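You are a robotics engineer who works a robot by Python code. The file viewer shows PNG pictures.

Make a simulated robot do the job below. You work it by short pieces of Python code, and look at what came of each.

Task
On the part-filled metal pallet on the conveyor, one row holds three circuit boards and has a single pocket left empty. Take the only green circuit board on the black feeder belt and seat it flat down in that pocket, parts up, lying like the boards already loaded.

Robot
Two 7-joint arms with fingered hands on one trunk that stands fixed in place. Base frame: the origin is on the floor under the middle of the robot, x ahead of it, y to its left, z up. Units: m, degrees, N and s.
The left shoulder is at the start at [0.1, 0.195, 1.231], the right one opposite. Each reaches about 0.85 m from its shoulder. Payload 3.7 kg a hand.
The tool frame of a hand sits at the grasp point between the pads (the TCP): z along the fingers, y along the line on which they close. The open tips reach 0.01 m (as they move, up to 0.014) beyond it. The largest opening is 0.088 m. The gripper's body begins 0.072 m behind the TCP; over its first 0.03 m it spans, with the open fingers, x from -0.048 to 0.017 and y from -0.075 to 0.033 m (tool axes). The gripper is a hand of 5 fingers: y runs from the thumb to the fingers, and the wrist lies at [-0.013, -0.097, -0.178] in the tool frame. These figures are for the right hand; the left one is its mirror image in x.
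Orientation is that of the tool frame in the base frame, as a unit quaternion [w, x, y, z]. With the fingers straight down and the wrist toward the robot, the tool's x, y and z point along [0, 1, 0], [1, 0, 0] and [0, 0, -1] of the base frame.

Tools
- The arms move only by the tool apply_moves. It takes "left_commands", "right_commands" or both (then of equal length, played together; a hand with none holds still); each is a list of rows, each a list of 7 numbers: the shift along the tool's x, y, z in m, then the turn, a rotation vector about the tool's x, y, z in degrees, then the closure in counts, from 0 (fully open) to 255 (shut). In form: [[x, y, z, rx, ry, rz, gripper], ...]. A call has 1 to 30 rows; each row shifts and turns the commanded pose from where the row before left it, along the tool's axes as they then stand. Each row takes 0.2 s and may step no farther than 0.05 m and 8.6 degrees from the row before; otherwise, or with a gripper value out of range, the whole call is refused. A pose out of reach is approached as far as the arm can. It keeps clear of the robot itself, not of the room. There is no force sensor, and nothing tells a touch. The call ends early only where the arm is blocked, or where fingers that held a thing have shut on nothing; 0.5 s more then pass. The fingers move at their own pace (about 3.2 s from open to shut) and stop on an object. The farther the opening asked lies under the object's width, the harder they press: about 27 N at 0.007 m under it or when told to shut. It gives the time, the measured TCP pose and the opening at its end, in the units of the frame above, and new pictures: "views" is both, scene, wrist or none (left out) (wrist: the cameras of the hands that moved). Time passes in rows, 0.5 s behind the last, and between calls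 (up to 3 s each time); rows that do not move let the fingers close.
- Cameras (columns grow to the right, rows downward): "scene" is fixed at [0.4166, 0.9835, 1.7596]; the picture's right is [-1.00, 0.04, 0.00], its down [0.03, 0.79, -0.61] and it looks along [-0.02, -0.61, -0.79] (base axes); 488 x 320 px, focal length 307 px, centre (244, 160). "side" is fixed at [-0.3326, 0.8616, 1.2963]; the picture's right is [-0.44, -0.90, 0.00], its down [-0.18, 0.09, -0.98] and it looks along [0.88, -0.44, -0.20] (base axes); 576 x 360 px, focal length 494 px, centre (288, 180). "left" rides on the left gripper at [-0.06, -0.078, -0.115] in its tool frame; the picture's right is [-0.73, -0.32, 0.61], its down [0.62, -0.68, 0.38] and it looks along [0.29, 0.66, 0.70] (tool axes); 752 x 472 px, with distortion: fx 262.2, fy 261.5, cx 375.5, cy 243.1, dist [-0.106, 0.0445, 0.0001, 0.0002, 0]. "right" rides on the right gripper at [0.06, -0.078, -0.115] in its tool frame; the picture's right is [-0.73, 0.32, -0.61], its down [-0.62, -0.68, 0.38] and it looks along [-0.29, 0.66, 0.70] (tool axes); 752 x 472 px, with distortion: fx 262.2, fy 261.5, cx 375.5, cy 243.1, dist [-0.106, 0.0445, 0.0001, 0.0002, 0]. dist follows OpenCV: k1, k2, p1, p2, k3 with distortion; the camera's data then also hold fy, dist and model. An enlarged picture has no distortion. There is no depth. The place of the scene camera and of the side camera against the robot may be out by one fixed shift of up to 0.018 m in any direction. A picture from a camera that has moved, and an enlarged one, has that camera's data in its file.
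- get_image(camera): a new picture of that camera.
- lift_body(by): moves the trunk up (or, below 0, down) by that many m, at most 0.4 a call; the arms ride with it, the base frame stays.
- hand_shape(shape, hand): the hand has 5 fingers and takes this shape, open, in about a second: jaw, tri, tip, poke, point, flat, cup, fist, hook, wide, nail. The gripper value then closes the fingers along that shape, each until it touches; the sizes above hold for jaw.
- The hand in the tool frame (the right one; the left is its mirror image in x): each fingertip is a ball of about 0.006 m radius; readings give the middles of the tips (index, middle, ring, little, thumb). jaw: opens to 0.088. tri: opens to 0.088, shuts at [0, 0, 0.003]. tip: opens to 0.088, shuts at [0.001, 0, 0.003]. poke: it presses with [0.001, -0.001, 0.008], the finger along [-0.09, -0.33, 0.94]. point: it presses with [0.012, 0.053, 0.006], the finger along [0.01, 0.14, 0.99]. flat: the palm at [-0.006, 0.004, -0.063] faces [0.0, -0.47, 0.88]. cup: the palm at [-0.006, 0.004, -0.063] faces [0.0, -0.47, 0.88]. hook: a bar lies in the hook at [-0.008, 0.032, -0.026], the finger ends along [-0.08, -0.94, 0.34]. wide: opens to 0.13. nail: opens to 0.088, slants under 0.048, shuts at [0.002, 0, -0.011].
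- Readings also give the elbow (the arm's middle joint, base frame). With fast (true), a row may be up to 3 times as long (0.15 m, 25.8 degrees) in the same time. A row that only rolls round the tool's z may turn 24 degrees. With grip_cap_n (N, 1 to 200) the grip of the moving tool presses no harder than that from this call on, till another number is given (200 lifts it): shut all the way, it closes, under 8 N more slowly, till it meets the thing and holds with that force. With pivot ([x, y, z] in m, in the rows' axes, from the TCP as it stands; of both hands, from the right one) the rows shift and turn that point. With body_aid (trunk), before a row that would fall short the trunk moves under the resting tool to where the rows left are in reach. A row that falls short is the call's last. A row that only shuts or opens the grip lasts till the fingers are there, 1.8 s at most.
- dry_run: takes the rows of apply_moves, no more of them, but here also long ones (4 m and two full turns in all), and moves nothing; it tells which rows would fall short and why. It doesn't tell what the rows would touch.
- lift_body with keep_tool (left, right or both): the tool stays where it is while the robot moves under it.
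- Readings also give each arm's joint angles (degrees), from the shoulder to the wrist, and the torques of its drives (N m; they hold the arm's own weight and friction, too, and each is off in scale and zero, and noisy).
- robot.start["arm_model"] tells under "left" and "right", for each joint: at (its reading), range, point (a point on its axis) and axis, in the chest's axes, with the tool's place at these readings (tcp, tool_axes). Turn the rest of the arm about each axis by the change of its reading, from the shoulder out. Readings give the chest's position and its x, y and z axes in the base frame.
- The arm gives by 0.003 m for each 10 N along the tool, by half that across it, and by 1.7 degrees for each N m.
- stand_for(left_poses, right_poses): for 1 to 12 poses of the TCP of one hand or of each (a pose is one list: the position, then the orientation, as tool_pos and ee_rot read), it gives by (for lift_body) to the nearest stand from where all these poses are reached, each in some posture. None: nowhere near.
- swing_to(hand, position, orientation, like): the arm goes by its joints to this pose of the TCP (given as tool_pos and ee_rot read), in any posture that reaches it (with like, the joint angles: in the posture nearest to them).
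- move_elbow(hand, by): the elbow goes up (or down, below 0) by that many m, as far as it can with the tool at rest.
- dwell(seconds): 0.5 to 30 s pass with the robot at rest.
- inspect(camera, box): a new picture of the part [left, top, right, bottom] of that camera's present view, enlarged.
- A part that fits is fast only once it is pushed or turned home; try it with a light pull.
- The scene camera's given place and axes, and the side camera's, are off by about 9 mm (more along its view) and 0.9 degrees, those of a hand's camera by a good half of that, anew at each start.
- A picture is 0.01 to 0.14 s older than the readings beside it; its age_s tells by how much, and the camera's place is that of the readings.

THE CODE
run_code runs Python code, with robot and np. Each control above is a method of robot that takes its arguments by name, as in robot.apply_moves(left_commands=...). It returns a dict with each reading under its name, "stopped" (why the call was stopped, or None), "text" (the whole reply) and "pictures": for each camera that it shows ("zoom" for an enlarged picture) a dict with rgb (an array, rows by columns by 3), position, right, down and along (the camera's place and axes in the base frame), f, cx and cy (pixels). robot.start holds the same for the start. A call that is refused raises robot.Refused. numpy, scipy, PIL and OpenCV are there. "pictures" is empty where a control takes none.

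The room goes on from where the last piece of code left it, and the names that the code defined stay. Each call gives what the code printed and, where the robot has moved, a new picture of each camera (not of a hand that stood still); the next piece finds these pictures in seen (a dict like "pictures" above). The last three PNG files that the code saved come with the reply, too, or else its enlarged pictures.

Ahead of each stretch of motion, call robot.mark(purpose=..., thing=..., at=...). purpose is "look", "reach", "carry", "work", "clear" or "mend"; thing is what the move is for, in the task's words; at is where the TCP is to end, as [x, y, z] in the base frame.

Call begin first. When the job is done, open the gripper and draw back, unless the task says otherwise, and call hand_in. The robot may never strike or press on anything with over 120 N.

Request:
begin()

```text
The code runs in /workdir/runs/start0.
clock: 0.0
left_tool_pos: [0.3801, 0.4599, 1.2244]
left_ee_rot: [-0.001, 0.707, 0.707, -0.001]
left_width: 0.0876
left_shape: jaw
left_fingertips: [[-0.005, 0.0489, 0.0026], [0.0092, 0.0492, 0.0036], [0.0233, 0.0505, 0.0004], [0.0357, 0.0481, -0.0162], [0.0, -0.0495, 0.0011]]
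left_joint angles: [2.9, 72.5, 58.6, 119.5, 85.3, -107.8, 15.0]
left_joint torques: [3.84, 14.21, 6.44, -0.43, 0.09, 0.55, 0.08]
left_elbow: [0.1053, 0.5212, 1.1522]
right_tool_pos: [0.4318, 0.0132, 1.206]
right_ee_rot: [0.0, 0.707, 0.707, 0.0]
right_width: 0.0874
right_shape: jaw
right_fingertips: [[0.0048, 0.0491, 0.0015], [-0.0083, 0.0503, 0.0026], [-0.023, 0.0505, 0.0], [-0.036, 0.0481, -0.0156], [-0.0004, -0.0496, 0.0013]]
right_joint angles: [113.0, 21.4, -71.3, 126.6, -102.8, 110.3, -80.8]
right_joint torques: [14.03, 0.0, 6.13, -2.66, -0.51, 0.09, -0.07]
right_elbow: [0.4085, -0.2894, 1.3136]
trunk travel left (down, up): [-0.25, 0.166]
chest position: [0.0792, 0.0011, 1.2338]
chest axes: [[0.9859, 0.0004, -0.1674], [-0.0004, 1.0, 0.0], [0.1674, 0.0001, 0.9859]]
at 0 s; pictures: scene, right, left, side
```

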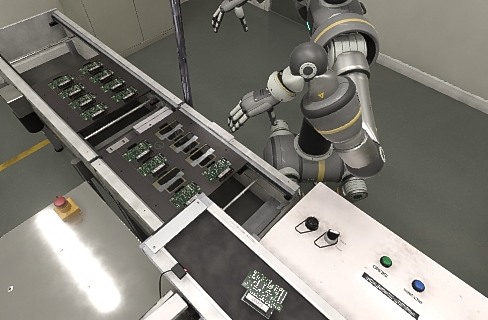

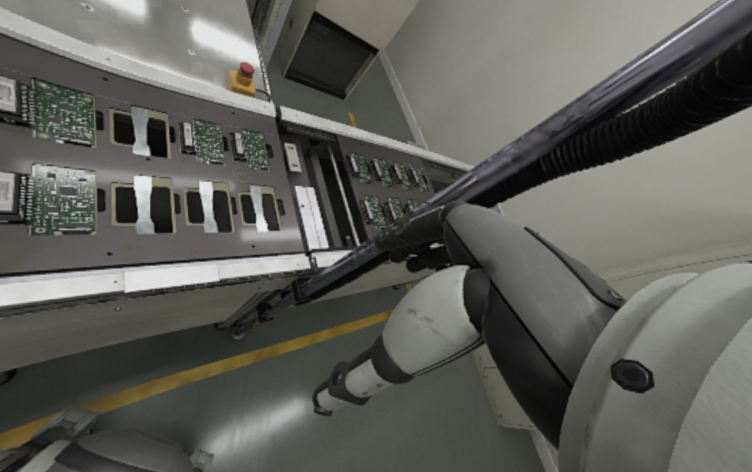

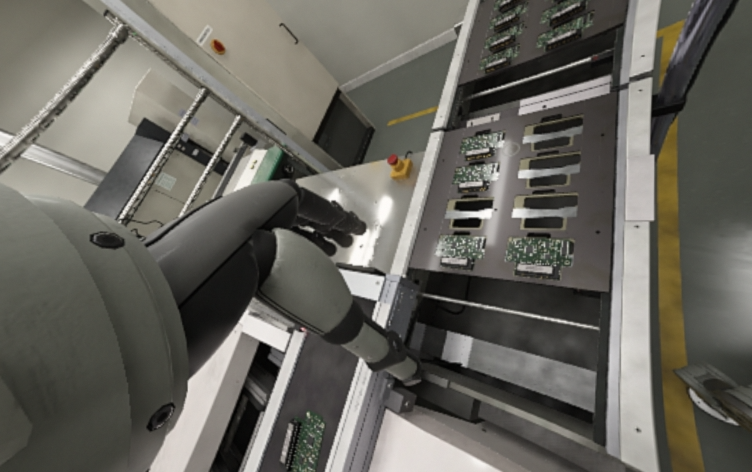

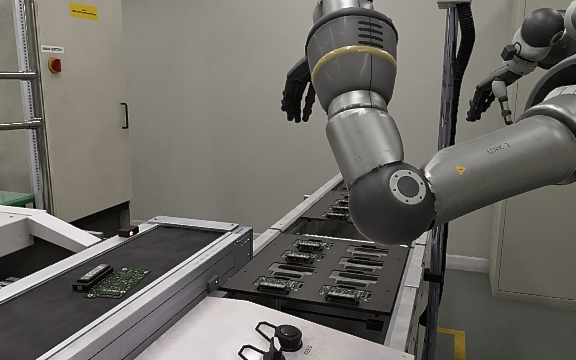

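```python
from PIL import Image
import cv2, json
print(robot.start.keys())
for k,p in robot.start['pictures'].items():
    print(k, {a:(b if a!='rgb' else b.shape) for a,b in p.items()})
print(robot.start['arm_model'])
def save(p,name,s=1):
    im=Image.fromarray(p['rgb'] if isinstance(p,dict) else p)
    if s!=1: im=im.resize((int(im.width*s),int(im.height*s)),Image.LANCZOS)
    im.save(name)
z1=robot.inspect(camera='scene',box=[225,255,305,320])['pictures']['zoom']
z2=robot.inspect(camera='scene',box=[110,110,250,215])['pictures']['zoom']
z3=robot.inspect(camera='side',box=[60,245,165,315])['pictures']['zoom']
for z in (z1,z2,z3): print({a:(b if a!='rgb' else b.shape) for a,b in z.items()})
```

```text
dict_keys(['stopped', 'text', 'clock', 'left_tool_pos', 'left_ee_rot', 'left_width', 'left_shape', 'left_fingertips', 'left_joint angles', 'left_joint torques', 'left_elbow', 'right_tool_pos', 'right_ee_rot', 'right_width', 'right_shape', 'right_fingertips', 'right_joint angles', 'right_joint torques', 'right_elbow', 'trunk travel left (down, up)', 'chest position', 'chest axes', 'pictures', 'arm_model'])
scene {'position': array([0.4166, 0.9835, 1.7596]), 'right': array([-0.9993,  0.0379,  0.    ]), 'down': array([ 0.03  ,  0.791 , -0.6111]), 'along': array([-0.0232, -0.6107, -0.7915]), 'f': 306.8, 'cx': 244.0, 'cy': 160.0, 'age_s': 0.045, 'rgb': (320, 488, 3)}
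right {'position': array([0.3538, 0.0732, 1.3197]), 'right': array([ 0.3238, -0.7264,  0.6062]), 'down': array([-0.6819, -0.6234, -0.3827]), 'along': array([ 0.6559, -0.2894, -0.6972]), 'f': 262.2, 'cx': 375.5, 'cy': 243.1, 'fy': 261.5, 'dist': array([-1.06e-01,  4.45e-02,  1.00e-04,  2.00e-04,  0.00e+00]), 'model': 'radial', 'age_s': 0.033, 'rgb': (472, 752, 3)}
left {'position': array([0.3036, 0.4014, 1.3383]), 'right': array([-0.3216, -0.7261, -0.6077]), 'down': array([-0.6822,  0.6228, -0.3832]), 'along': array([ 0.6567,  0.2913, -0.6956]), 'f': 262.2, 'cx': 375.5, 'cy': 243.1, 'fy': 261.5, 'dist': array([-1.06e-01,  4.45e-02,  1.00e-04,  2.00e-04,  0.00e+00]), 'model': 'radial', 'age_s': 0.037, 'rgb': (472, 752, 3)}
side {'position': array([-0.3326,  0.8616,  1.2963]), 'right': array([-0.4446, -0.8957,  0.    ]), 'down': array([-0.1773,  0.088 , -0.9802]), 'along': array([ 0.878 , -0.4358, -0.1979]), 'f': 494.5, 'cx': 288.0, 'cy': 180.0, 'age_s': 0.036, 'rgb': (360, 576, 3)}
{'left': {'at': [2.89, 72.47, 58.57, 119.54, 85.35, -107.75, 15.01], 'range': [[-66.0, 170.0], [-23.0, 147.0], [-147.0, 147.0], [2.0, 144.0], [-164.0, 164.0], [-115.0, 115.0], [-172.0, 172.0]], 'point': [[0.02, 0.125, 0.0], [0.02, 0.195, 0.0], [0.0215, 0.2902, -0.03], [0.0394, 0.5201, -0.075], [0.0872, 0.5245, 0.0159], [0.1729, 0.473, 0.1994], [0.2129, 0.473, 0.1616]], 'axis': [[0.0, -1.0, 0.0], [0.9987, 0.0, 0.0503], [-0.0152, -0.9536, 0.3008], [0.8772, -0.1571, -0.4537], [-0.41, 0.2465, -0.8781], [-0.1778, -0.9659, -0.1881], [-0.727, 0.0001, 0.6867]], 'slides': [False, False, False, False, False, False, False], 'tcp': [0.2982, 0.4604, 0.0403], 'tool_axes': [[0.0, 1.0, -0.0001], [0.9859, 0.0, 0.1673], [0.1673, -0.0001, -0.9859]]}, 'right': {'at': [112.97, 21.45, -71.3, 126.61, -102.75, 110.29,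 -80.76], 'range': [[-66.0, 170.0], [-23.0, 147.0], [-147.0, 147.0], [2.0, 144.0], [-164.0, 164.0], [-115.0, 115.0], [-172.0, 172.0]], 'point': [[0.02, -0.125, 0.0], [0.02, -0.195, 0.0], [0.1056, -0.2315, 0.0363], [0.311, -0.2902, 0.1338], [0.3002, -0.1923, 0.1629], [0.2259, 0.0011, 0.1898], [0.2659, 0.0011, 0.152]], 'axis': [[0.0, -1.0, 0.0], [0.3902, 0.0, -0.9207], [0.857, -0.3657, 0.3632], [-0.4776, -0.2984, 0.8264], [-0.3555, 0.9258, 0.1289], [-0.6783, -0.1606, -0.717], [0.7265, 0.0001, -0.6872]], 'slides': [False, False, False, False, False, False, False], 'tcp': [0.3511, 0.0137, 0.0306], 'tool_axes': [[-0.0001, 1.0, 0.0], [0.986, 0.0001, 0.1666], [0.1666, 0.0, -0.986]]}}
{'position': array([0.4166, 0.9835, 1.7596]), 'right': array([-0.9993,  0.0379,  0.    ]), 'down': array([ 0.03  ,  0.791 , -0.6111]), 'along': array([-0.0232, -0.6107, -0.7915]), 'f': 1510.4, 'cx': 140.6, 'cy': -467.7, 'age_s': 0.045, 'rgb': (320, 488, 3)}
{'position': array([0.4166, 0.9835, 1.7596]), 'right': array([-0.9993,  0.0379,  0.    ]), 'down': array([ 0.03  ,  0.791 , -0.6111]), 'along': array([-0.0232, -0.6107, -0.7915]), 'f': 935.0, 'cx': 439.0, 'cy': 152.4, 'age_s': 0.045, 'rgb': (320, 488, 3)}
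{'position': array([-0.3326,  0.8616,  1.2963]), 'right': array([-0.4446, -0.8957,  0.    ]), 'down': array([-0.1773,  0.088 , -0.9802]), 'along': array([ 0.878 , -0.4358, -0.1979]), 'f': 2543.4, 'cx': 1190.6, 'cy': -334.3, 'age_s': 0.036, 'rgb': (360, 576, 3)}
at 0 s; pictures: 002_zoom.png, 003_zoom.png, 004_zoom.png
```

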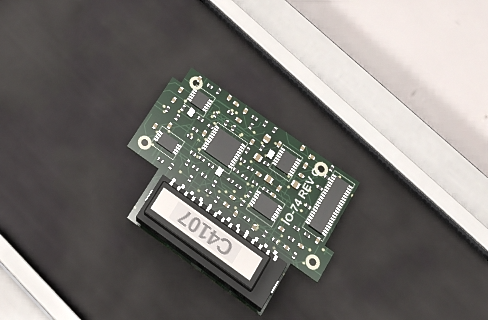

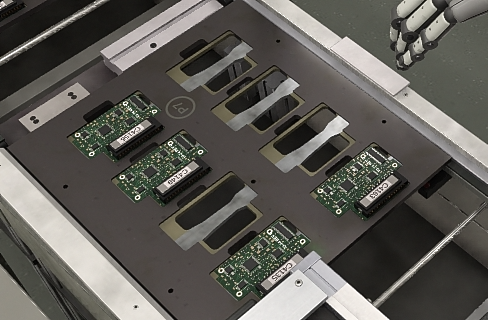

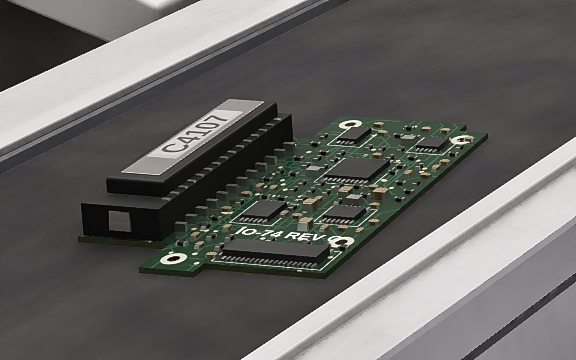

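```python
def zoom(cam,box,name=None,s=2):
    z=robot.inspect(camera=cam,box=[int(b) for b in box])['pictures']['zoom']
    if name: save(z,name,s)
    return z
zs1=zoom('scene',[145,155,205,205],'a.png',2.5)
zl1=zoom('left',[425,180,525,280],'b.png',1.8)
zr1=zoom('right',[0,60,190,180],'c.png',1.8)
for z in (zs1,zl1,zr1): print({a:(b if a!='rgb' else b.shape) for a,b in z.items()})
```

```text
{'position': array([0.4166, 0.9835, 1.7596]), 'right': array([-0.9993,  0.0379,  0.    ]), 'down': array([ 0.03  ,  0.791 , -0.6111]), 'along': array([-0.0232, -0.6107, -0.7915]), 'f': 1963.5, 'cx': 685.6, 'cy': 32.0, 'age_s': 0.045, 'rgb': (320, 488, 3)}
{'position': array([0.3036, 0.4014, 1.3383]), 'right': array([-0.3216, -0.7261, -0.6077]), 'down': array([-0.6822,  0.6228, -0.3832]), 'along': array([ 0.6567,  0.2913, -0.6956]), 'f': 1189.8, 'cx': -88.8, 'cy': 297.9, 'age_s': 0.037, 'rgb': (472, 752, 3)}
{'position': array([0.3538, 0.0732, 1.3197]), 'right': array([ 0.3238, -0.7264,  0.6062]), 'down': array([-0.6819, -0.6234, -0.3827]), 'along': array([ 0.6559, -0.2894, -0.6972]), 'f': 940.3, 'cx': 1412.3, 'cy': 703.2, 'age_s': 0.033, 'rgb': (472, 752, 3)}
at 0 s; pictures: a.png, b.png, c.png
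```

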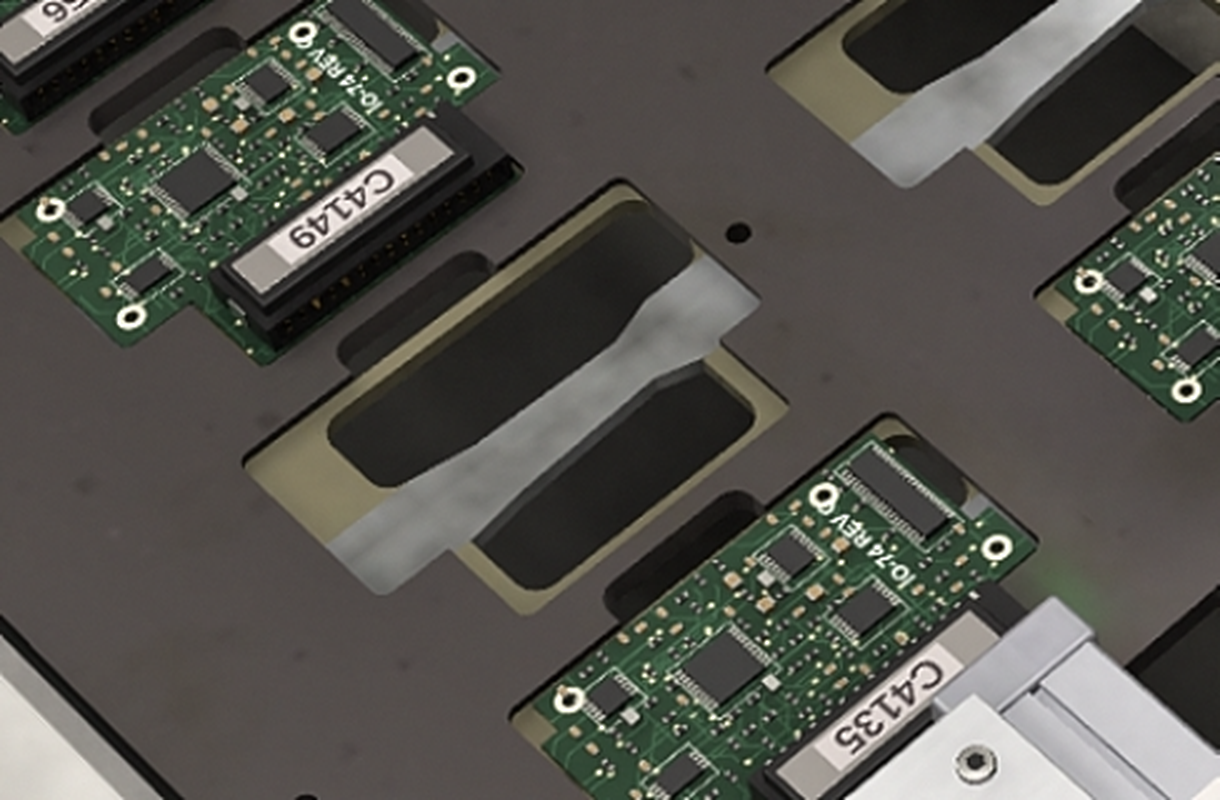

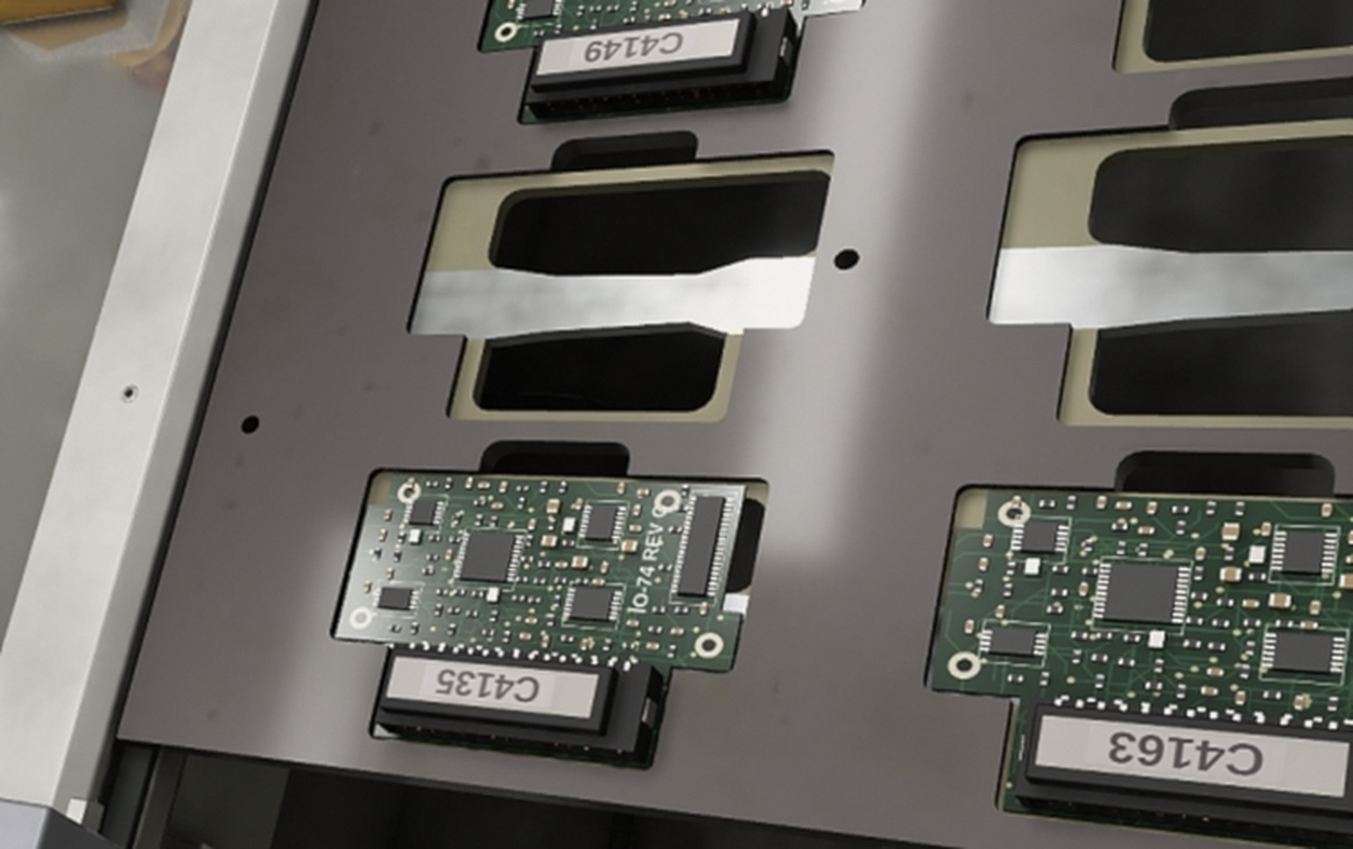

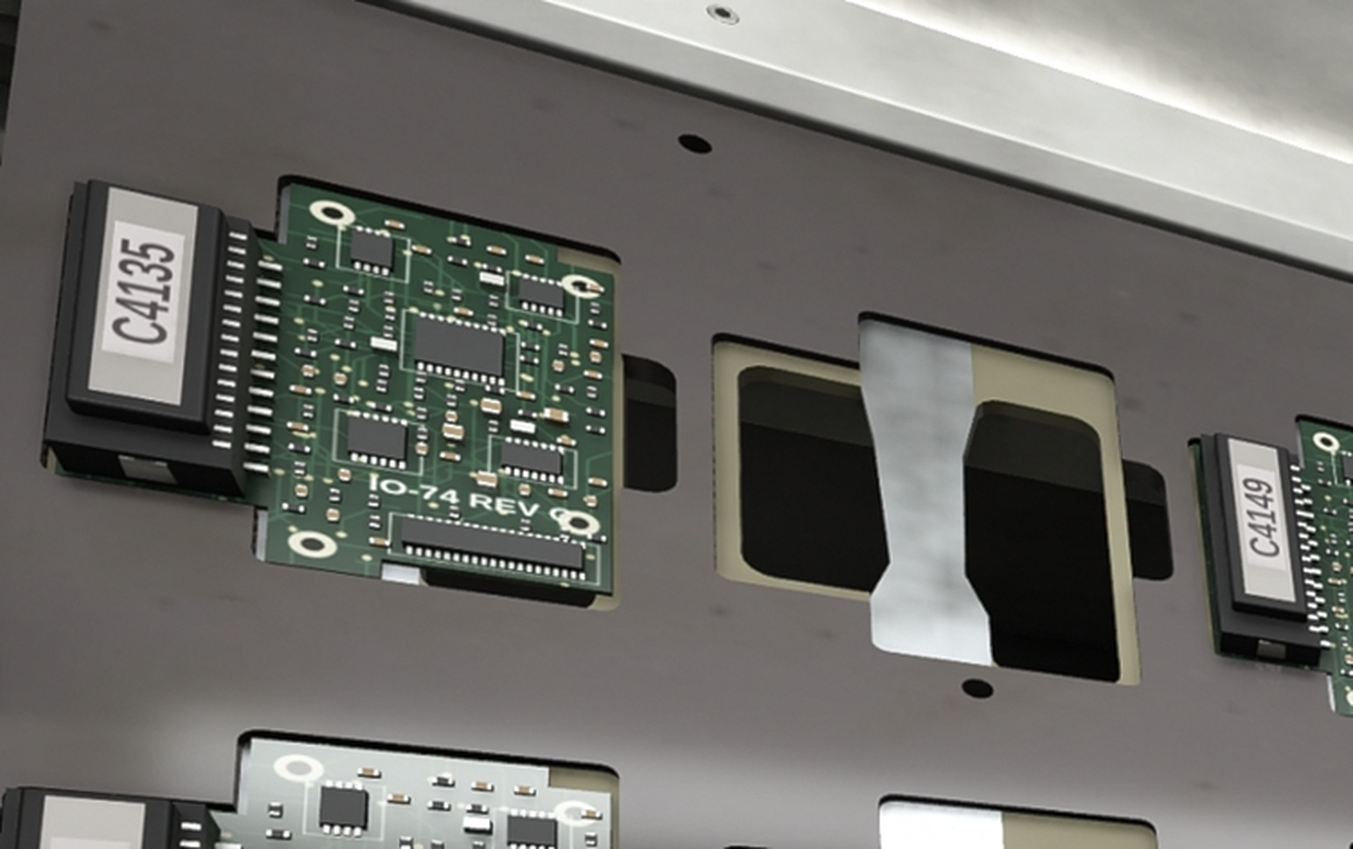

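```python
from scipy.spatial.transform import Rotation as Rot
np.set_printoptions(precision=4,suppress=True)
def ray(p,uv,s=1):
    u,v=uv[0]/s,uv[1]/s
    x=(u-p['cx'])/p['f']; y=(v-p['cy'])/p.get('fy',p['f'])
    if p.get('dist') is not None:
        K=np.array([[p['f'],0,p['cx']],[0,p['fy'],p['cy']],[0,0,1]])
        x,y=cv2.undistortPointsIter(np.array([[[u,v]]],float),K,np.array(p['dist']),None,None,(3,100,1e-9))[0,0]
    d=p['right']*x+p['down']*y+p['along']
    return np.array(p['position']),d/np.linalg.norm(d)
def tri(rs):
    A=np.zeros((3,3));b=np.zeros(3)
    for o,d in rs:
        M=np.eye(3)-np.outer(d,d);A+=M;b+=M@o
    X=np.linalg.solve(A,b)
    return X,[np.linalg.norm(np.cross(X-o,d)) for o,d in rs]
def onz(p,uv,z,s=1):
    o,d=ray(p,uv,s);return o+d*(z-o[2])/d[2]
F={'H1':[(568,699),(408,492),(580,287)],'H2':[None,(360,617),(331,212)],'H3':[(823,495),(667,501),(578,522)],'H4':[(996,547),(708,644),(311,544)],'P1':[(737,233),(846,259),(977,688)],'P2':[None,(250,424),(694,144)]}
for k,v in F.items():
    rs=[ray(p,uv,s) for p,uv,s in zip((zs1,zl1,zr1),v,(2.5,1.8,1.8)) if uv]
    print(k,tri(rs)[0],np.array(tri(rs)[1]), tri(rs[-2:])[0],np.array(tri(rs[-2:])[1]))
G={'H1':[(196,83),(461,140)],'H2':[(145,143),(350,124)],'H3':[(321,168),(342,242)],'H4':[(313,263),(173,259)]}
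for k,v in G.items():
    print(k,tri([ray(z1,v[0]),ray(z3,v[1])]))
zl2=zoom('left',[255,395,355,472],'a.png',1.8)
zd2=zoom('side',[235,230,400,315],'b.png',2.2)
zd3=zoom('side',[0,190,270,360],'c.png',2.2)
```

```text
H1 [0.6351 0.4447 0.8496] [0.007  0.0076 0.0108] [0.6382 0.4503 0.8391] [0.0081 0.0081]
H2 [0.6151 0.48   0.8401] [0.0083 0.0083] [0.6151 0.48   0.8401] [0.0083 0.0083]
H3 [0.5855 0.3952 0.8499] [0.0063 0.0081 0.0102] [0.5891 0.4006 0.8378] [0.0079 0.0079]
H4 [0.5475 0.4093 0.8497] [0.0056 0.0085 0.0104] [0.5505 0.4147 0.8379] [0.0084 0.0084]
P1 [0.6094 0.3261 0.8515] [0.0075 0.0084 0.0101] [0.6141 0.3308 0.8377] [0.0075 0.0075]
P2 [0.6892 0.4747 0.8418] [0.0078 0.0078] [0.6892 0.4747 0.8418] [0.0078 0.0078]
H1 (array([0.3806, 0.7453, 1.0163]), [np.float64(0.00292120631273641), np.float64(0.0029212063127361325)])
H2 (array([0.4065, 0.7723, 1.0167]), [np.float64(0.003072150068551471), np.float64(0.0030721500685514974)])
H3 (array([0.3243, 0.7866, 1.0158]), [np.float64(0.003012112496795655), np.float64(0.0030121124967956814)])
H4 (array([0.3327, 0.8273, 1.0159]), [np.float64(0.00309773675652597), np.float64(0.0030977367565260413)])
at 0 s; pictures: a.png, b.png, c.png
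```

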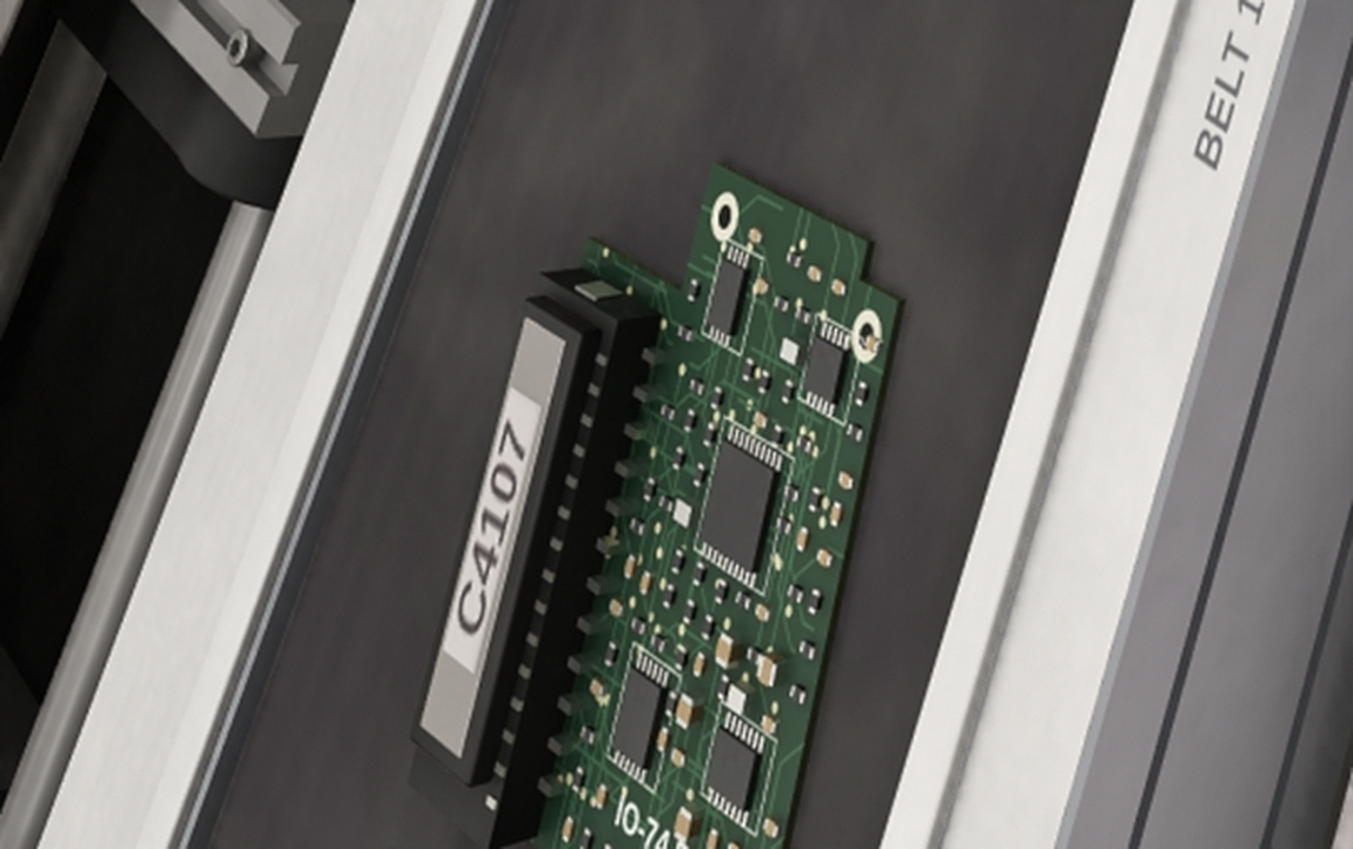

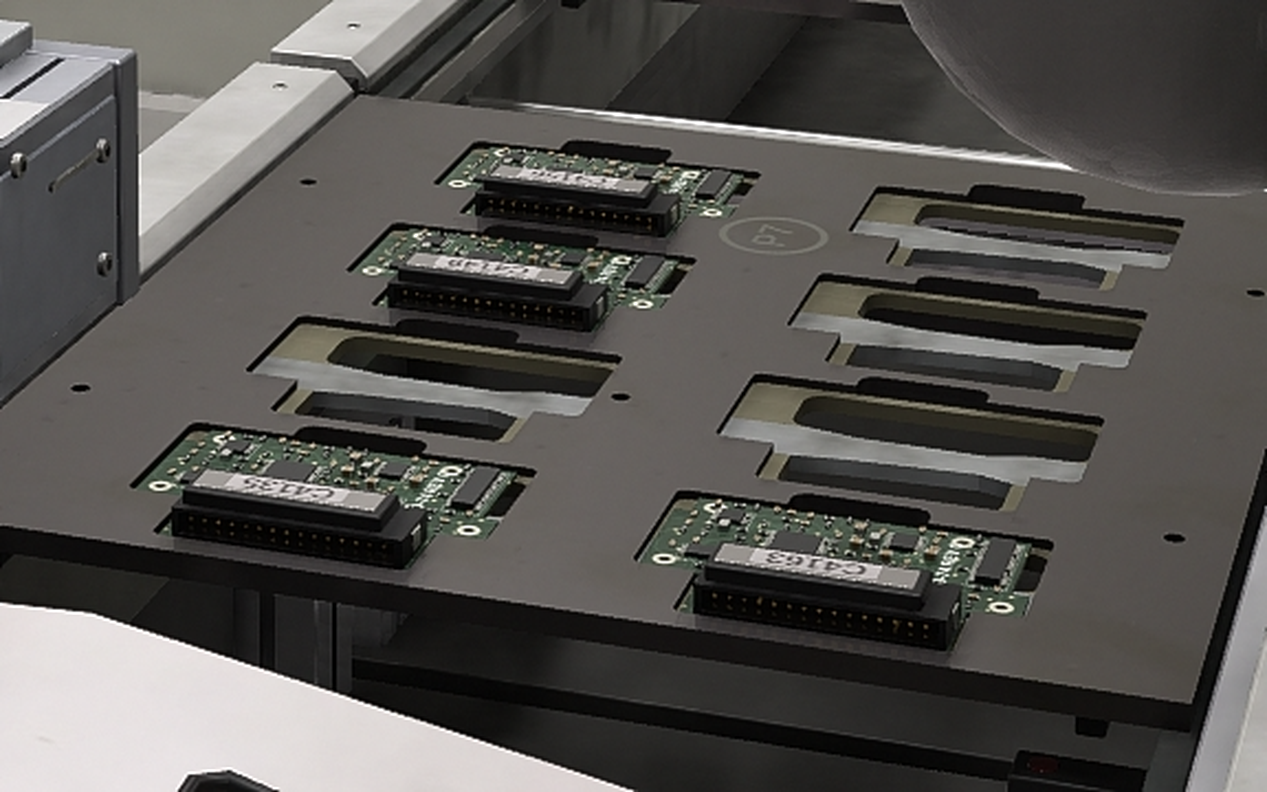

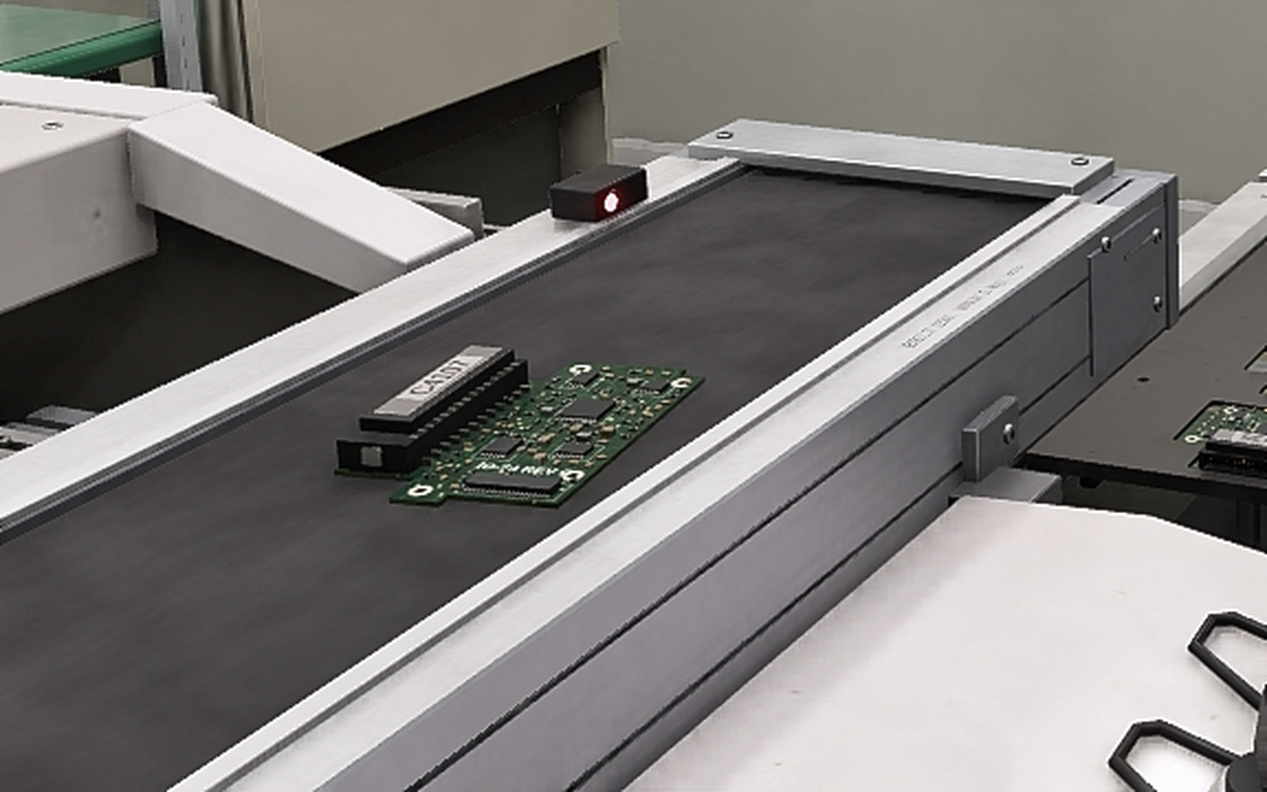

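```python
from scipy.optimize import least_squares
for z,c in ((z1,'scene'),(z2,'scene'),(z3,'side'),(zs1,'scene'),(zl1,'left'),(zr1,'right'),(zl2,'left'),(zd2,'side'),(zd3,'side')): z['cam']=c
CORR={c:np.zeros(6) for c in ('scene','side','left','right')}
def campose(p,corr=None):
    c=(corr or CORR)[p['cam']]
    R=np.array([p['right'],p['down'],p['along']]).T
    U,_,Vt=np.linalg.svd(R);R=U@Vt
    return np.array(p['position'])+R@c[:3], R@Rot.from_rotvec(c[3:]).as_matrix()
def proj(p,X,corr=None):
    o,R=campose(p,corr); Y=(np.asarray(X)-o)@R
    x=Y[...,0]/Y[...,2];y=Y[...,1]/Y[...,2]
    if p.get('dist') is not None:
        k1,k2,p1,p2,k3=p['dist'];r2=x*x+y*y;g=1+k1*r2+k2*r2*r2
        x,y=x*g+2*p1*x*y+p2*(r2+2*x*x), y*g+p1*(r2+2*y*y)+2*p2*x*y
    return np.stack([p['f']*x+p['cx'],p.get('fy',p['f'])*y+p['cy']],-1)
def ray(p,uv,s=1,corr=None):
    u,v=uv[0]/s,uv[1]/s
    x=(u-p['cx'])/p['f']; y=(v-p['cy'])/p.get('fy',p['f'])
    if p.get('dist') is not None:
        K=np.array([[p['f'],0,p['cx']],[0,p['fy'],p['cy']],[0,0,1]])
        x,y=cv2.undistortPointsIter(np.array([[[u,v]]],float),K,np.array(p['dist']),None,None,(3,100,1e-9))[0,0]
    o,R=campose(p,corr);d=R@np.array([x,y,1.])
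    return o,d/np.linalg.norm(d)
def zoom(cam,box,name=None,s=2):
    z=robot.inspect(camera=cam,box=[int(round(b)) for b in box])['pictures']['zoom'];z['cam']=cam
    if name: save(z,name,s)
    return z
OBS=[]
def add(p,s,d):
    for k,uv in d.items(): OBS.append((p,k,np.array(uv)/s))
add(zs1,2.5,{'A1':(568,699),'A3':(823,495),'A4':(996,547),'P1':(737,233),'C1':(49,210),'C2':(130,317),'C3':(302,33),'C4':(460,77),'E1':(1088,282),'E2':(1186,390)})
add(zl1,1.8,{'A1':(408,492),'A2':(360,617),'A3':(667,501),'A4':(708,644),'P1':(846,259),'P2':(250,424),'C2':(505,32),'E1':(1013,513),'E2':(963,665)})
add(zr1,1.8,{'A1':(580,287),'A2':(331,212),'A3':(578,522),'A4':(311,544),'P1':(977,688),'P2':(694,144),'C2':(1326,441),'E2':(298,768),'E1':(575,813)})
add(zd2,2.2,{'A2':(161,486),'A3':(451,471),'A4':(468,531),'E2':(664,559),'E3':(962,542),'E4':(1000,607),'C2':(372,271),'C4':(642,304),'D2':(458,184),'D4':(711,212),'P1':(620,397),'P2':(80,387),'P3':(308,182),'P4':(1174,538),'P5':(1255,293)})
add(z1,1,{'T1':(196,83),'T2':(145,143),'T3':(321,168),'T4':(313,263)})
add(z3,1,{'T1':(461,140),'T2':(350,124),'T3':(342,242),'T4':(173,259)})
add(zl2,1.8,{'T1':(866,336),'T2':(725,216)})
cams=['scene','side','left','right']
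def ba(OBS,X0=None,sig=1.0,verbose=True):
    names=sorted({k for _,k,_ in OBS})
    def zof(k,zz): return zz[0] if k[0]=='T' else zz[2] if k[0] in 'PK' else zz[1]
    zz0=np.array([1.0,0.85,0.85])
    x0=np.concatenate([np.zeros(24),zz0]+[onz(*[(p,uv) for p,kk,uv in OBS if kk==k][0],zof(k,zz0))[:2] for k in names])
    def unpack(x):
        corr={c:x[6*i:6*i+6] for i,c in enumerate(cams)}
        P={k:np.array([x[27+2*i],x[28+2*i],zof(k,x[24:27])]) for i,k in enumerate(names)}
        return corr,P
    def res(x):
        corr,P=unpack(x);r=[]
        for p,k,uv in OBS: r+=list((proj(p,P[k],corr)-uv)/sig)
        for c in cams:
            st,sr=(0.010,0.55) if c in('scene','side') else (0.003,0.3)
            r+=list(corr[c][:3]/st)+list(np.degrees(corr[c][3:])/sr)
        return np.array(r)
    s=least_squares(res,x0,x_scale=0.01)
    corr,P=unpack(s.x)
    C=np.linalg.inv(s.jac.T@s.jac)
    if verbose:
        print('cost',s.cost,'z',s.x[24:27],'sd',np.sqrt(np.diag(C))[24:29])
        for c in cams: print(c,corr[c][:3],np.degrees(corr[c][3:]))
        for (p,k,uv),r in zip(OBS,s.fun[:2*len(OBS)].reshape(-1,2)):
            if np.linalg.norm(r)>1.2: print(p['cam'],k,r)
    return corr,P
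CORR,P=ba(OBS,sig=0.7)
for k,v in P.items(): print(k,v)
for b in 'ACET': print(b,[round(np.linalg.norm(P[b+i]-P[b+j]),4) for i,j in ('12','13','24','34','14')], np.degrees(np.arctan2(*(P[b+'2']-P[b+'4'])[[1,0]])))
```

```text
cost 14.922594331185634 z [1.005  0.8412 0.8426] sd [0.0034 0.0044 0.0044 0.0037 0.0027]
scene [-0.0152  0.0029  0.0067] [-0.3744  0.7256 -0.692 ]
side [-0.0082  0.0051 -0.0001] [-0.4301  0.0048 -0.2684]
left [ 0.0027  0.0035 -0.0061] [ 0.0279  0.2324 -0.415 ]
right [ 0.0009 -0.0045  0.0035] [0.086  0.1722 0.4401]
A1 [0.6396 0.4473 0.8412]
A2 [0.6169 0.4774 0.8412]
A3 [0.5897 0.3973 0.8412]
A4 [0.5512 0.4116 0.8412]
C1 [0.7704 0.3163 0.8412]
C2 [0.7474 0.3465 0.8412]
C3 [0.7202 0.2666 0.8412]
C4 [0.682  0.2805 0.8412]
D2 [0.8117 0.2815 0.8412]
D4 [0.7477 0.2153 0.8412]
E1 [0.5341 0.3417 0.8412]
E2 [0.5113 0.3716 0.8412]
E3 [0.4848 0.291  0.8412]
E4 [0.4463 0.3052 0.8412]
P1 [0.6138 0.3275 0.8426]
P2 [0.6917 0.4723 0.8426]
P3 [0.8329 0.3304 0.8426]
P4 [0.4586 0.2381 0.8426]
P5 [0.6    0.0967 0.8426]
T1 [0.3832 0.7503 1.005 ]
T2 [0.4095 0.7774 1.005 ]
T3 [0.3266 0.7916 1.005 ]
T4 [0.3347 0.8324 1.005 ]
A [np.float64(0.0377), np.float64(0.0706), np.float64(0.093), np.float64(0.041), np.float64(0.0953)] 45.04823110053194
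C [np.float64(0.0379), np.float64(0.0707), np.float64(0.093), np.float64(0.0407), np.float64(0.0954)] 45.28080173154214
E [np.float64(0.0376), np.float64(0.0707), np.float64(0.0929), np.float64(0.0411), np.float64(0.0951)] 45.57941745814104
T [np.float64(0.0377), np.float64(0.0701), np.float64(0.0928), np.float64(0.0416), np.float64(0.0954)] -36.353548044398586
at 0 s; pictures: none, as the robot has not moved
```

```python
za=zoom('side',[66,255,136,303],'a.png',2.4)
zb=zoom('scene',[236,266,292,320],'b.png',2.8)
zc=zoom('side',[250,268,310,302],'c.png',2.4)
for z in (za,zb,zc): print(z['f'])
```

```text
3709.1
1818.1
4747.6
at 0 s; pictures: a.png, b.png, c.png
```

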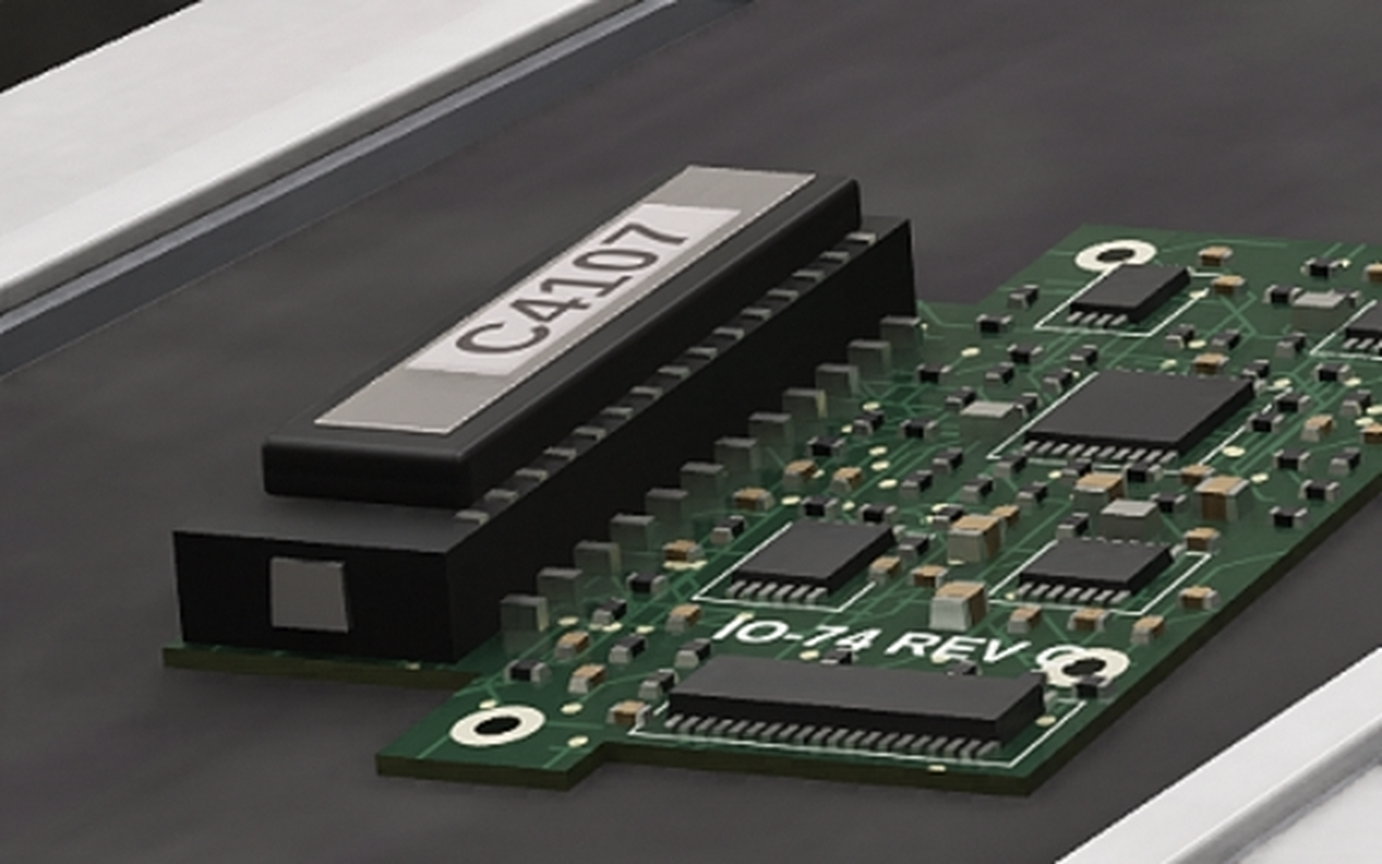

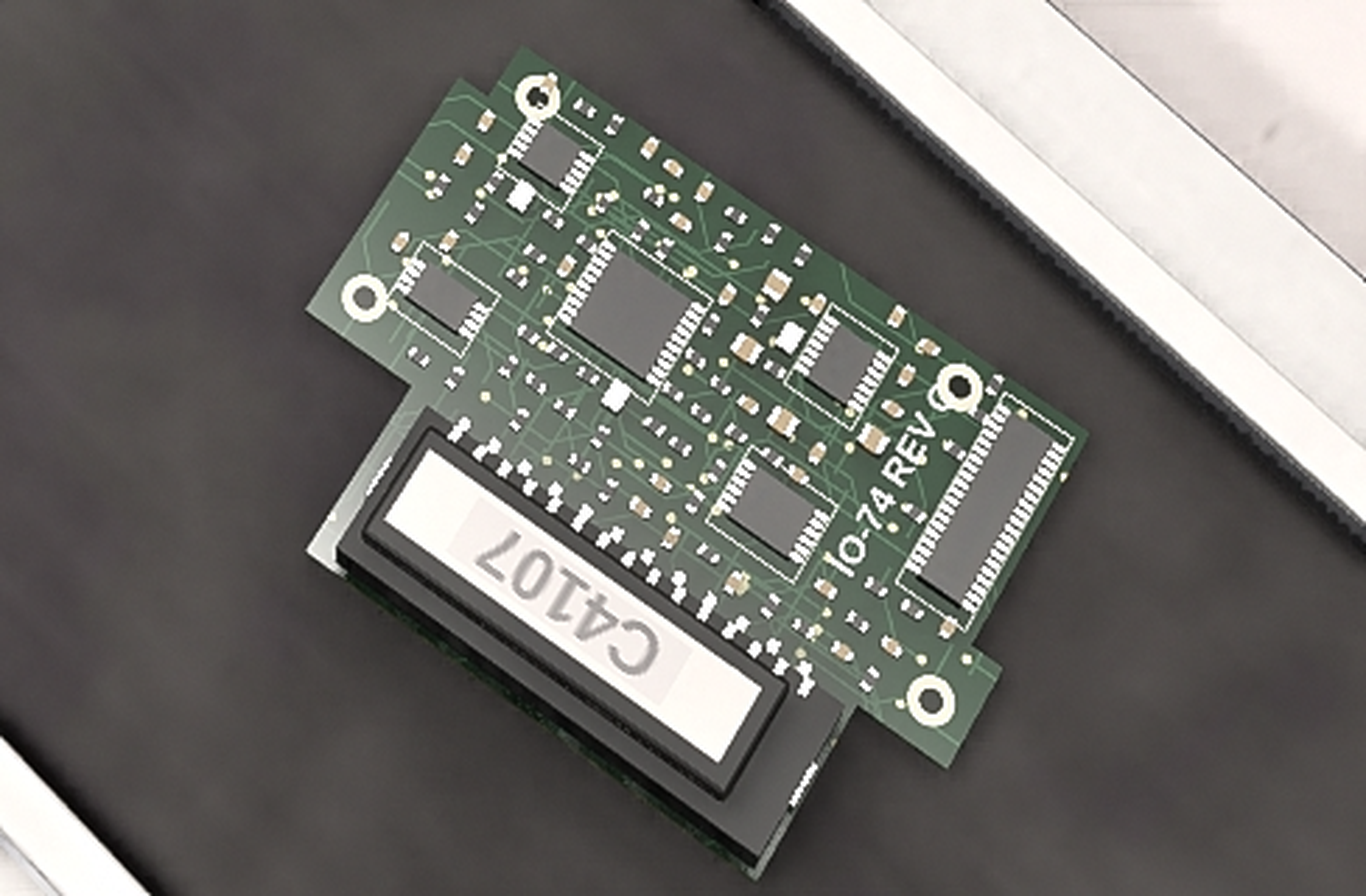

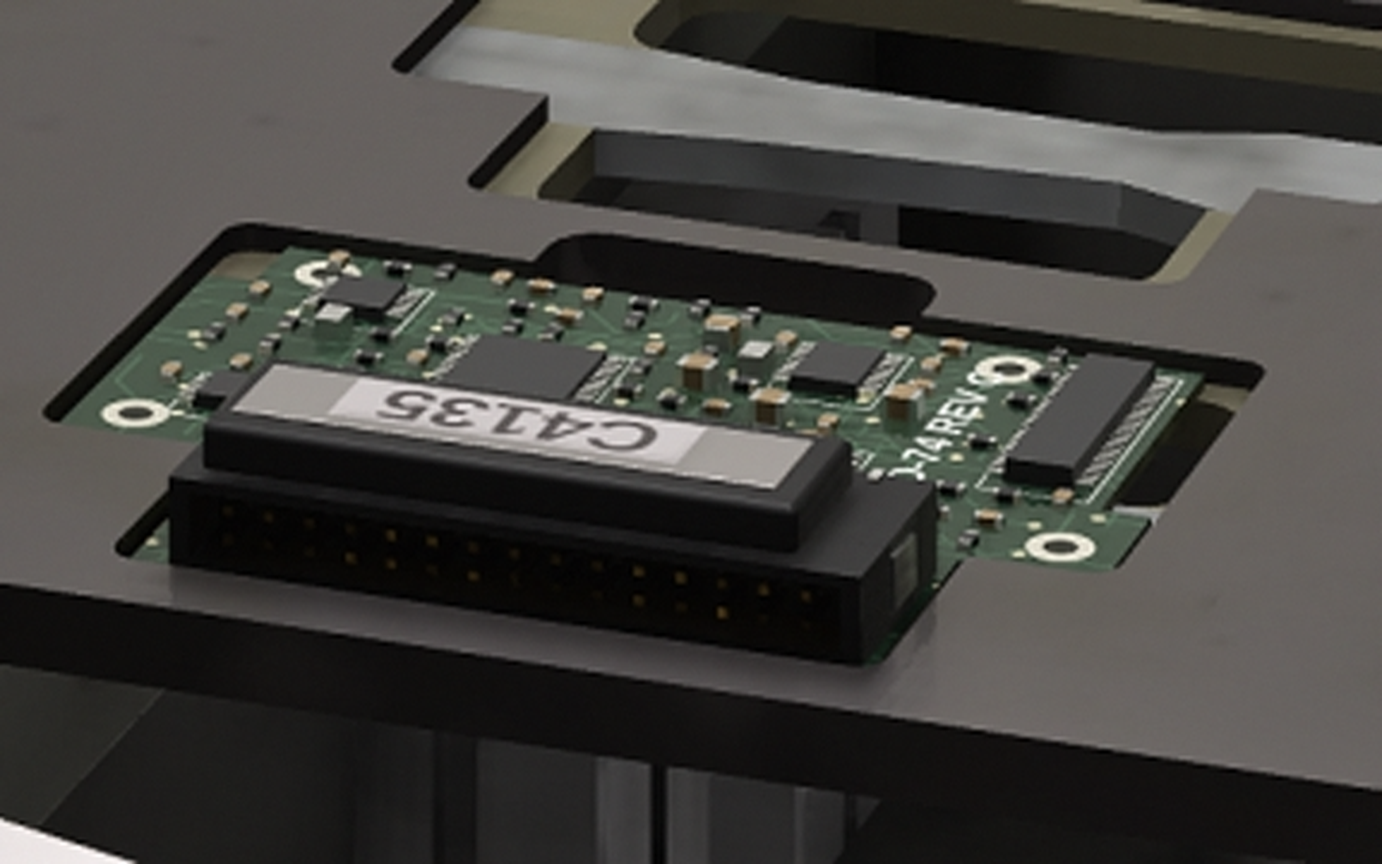

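```python
def frame(P,b):
    u=P[b+'2']-P[b+'4'];u/=np.linalg.norm(u);v=np.cross([0,0,1],u)
    return (P[b+'2']+P[b+'4'])/2,np.array([u,v,[0,0,1]]).T
oT,RT=frame(P,'T')
loc=lambda X,o=oT,R=RT:np.round((X-o)@R*1000,1)
for uv in [(523,46),(490,94),(461,77),(305,308),(409,384),(305,550),(756,880),(858,706),(947,768),(1002,668),(972,645),(1089,433),(538,97),(364,298),(958,387),(931,700)]:
    print(uv,loc(onz(zb,uv,oT[2],2.8)))
print('conn')
for n,a,b in [('body top outer',(174,532),(756,858)),('body top inner',(446,552),(842,706)),('body top inner far',(909,219),(427,406)),('label1',(316,423),(718,762)),('label2',(449,432),(761,688)),('label3',(815,175),(429,449)),('label4',(690,166),(383,519)),('cap outer',(262,440),(724,800)),('cap inner',(468,458),(790,682)),('cap inner far',(858,180),(430,424))]:
    X,e=tri([ray(za,a,2.4),ray(zb,b,2.8)]);print(n,loc(X),np.round(e[0]*1000,2))
for uv in [(182,642),(455,662),(163,648),(377,757),(1027,777)]: print(loc(onz(za,uv,oT[2],2.4)))
oA,RA=frame(P,'A');oC,RC=frame(P,'C');oB=(oA+oC)/2
for uv in [(240,462),(380,598),(453,549),(524,616),(791,405),(722,340),(762,297),(622,174)]:
    print(loc(onz(zs1,uv,P['P1'][2],2.5),oB,RA))
print(oB,oT)
def ortho(p,o,R,ur,vr,res=0.0002,dz=0):
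    us=np.arange(ur[0],ur[1],res);vs=np.arange(vr[1],vr[0],-res)
    U,V=np.meshgrid(us,vs);X=o+U[...,None]*R[:,0]+V[...,None]*R[:,1]+dz*R[:,2]
    uv=(proj(p,X)-0.5).astype(np.float32)
    return cv2.remap(p['rgb'],uv[...,0],uv[...,1],cv2.INTER_CUBIC)
zoom('scene',[120,150,400,320],'a.png',2.6)
zoom('scene',[215,70,305,140],'b.png',2.4)
zoom('side',[260,50,350,130],'c.png',2.2)
```

```text
(523, 46) [ 47.3 -42.3   0. ]
(490, 94) [ 47.5 -33.8   0. ]
(461, 77) [ 52.3 -33.4   0. ]
(305, 308) [52.6  5.8  0. ]
(409, 384) [34.8  6.   0. ]
(305, 550) [34.5 32.1  0. ]
(756, 880) [-37.9  31.8   0. ]
(858, 706) [-38.2   5.9   0. ]
(947, 768) [-52.    5.7   0. ]
(1002, 668) [-51.9  -9.2   0. ]
(972, 645) [-47.1  -9.4   0. ]
(1089, 433) [-46.9 -42.4   0. ]
(538, 97) [ 41.5 -37.4   0. ]
(364, 298) [46.5 -0.   0. ]
(958, 387) [-28.7 -37.3   0. ]
(931, 700) [-46.   -0.3   0. ]
conn
body top outer [-36.9  31.4   8.7] 0.09
body top inner [-36.7   9.2   8.8] 0.02
body top inner far [30.1  9.   8.9] 0.05
label1 [-26.9  25.5  13.8] 0.13
label2 [-26.8  14.6  13.8] 0.05
label3 [26.2 14.6 13.9] 0.02
label4 [26.3 25.7 13.9] 0.12
cap outer [-29.7  28.6  13.2] 0.17
cap inner [-29.5  11.5  13.1] 0.05
cap inner far [27.9 11.8 13.1] 0.11
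[-37.3  31.3   0. ]
[-36.8   9.2   0. ]
[-38.5  32.1   0. ]
[-52.7   5.6   0. ]
[-47.1 -42.7   0. ]
[ 53.1 -42.5   1.5]
[53.6  7.3  1.5]
[35.1  8.8  1.5]
[35.2 33.1  1.5]
[-39.4  33.1   1.5]
[-40.2   8.8   1.5]
[-53.9   6.3   1.5]
[-54.2 -43.    1.5]
[0.6494 0.379  0.8412] [0.3721 0.8049 1.005 ]
at 0 s; pictures: a.png, b.png, c.png
```

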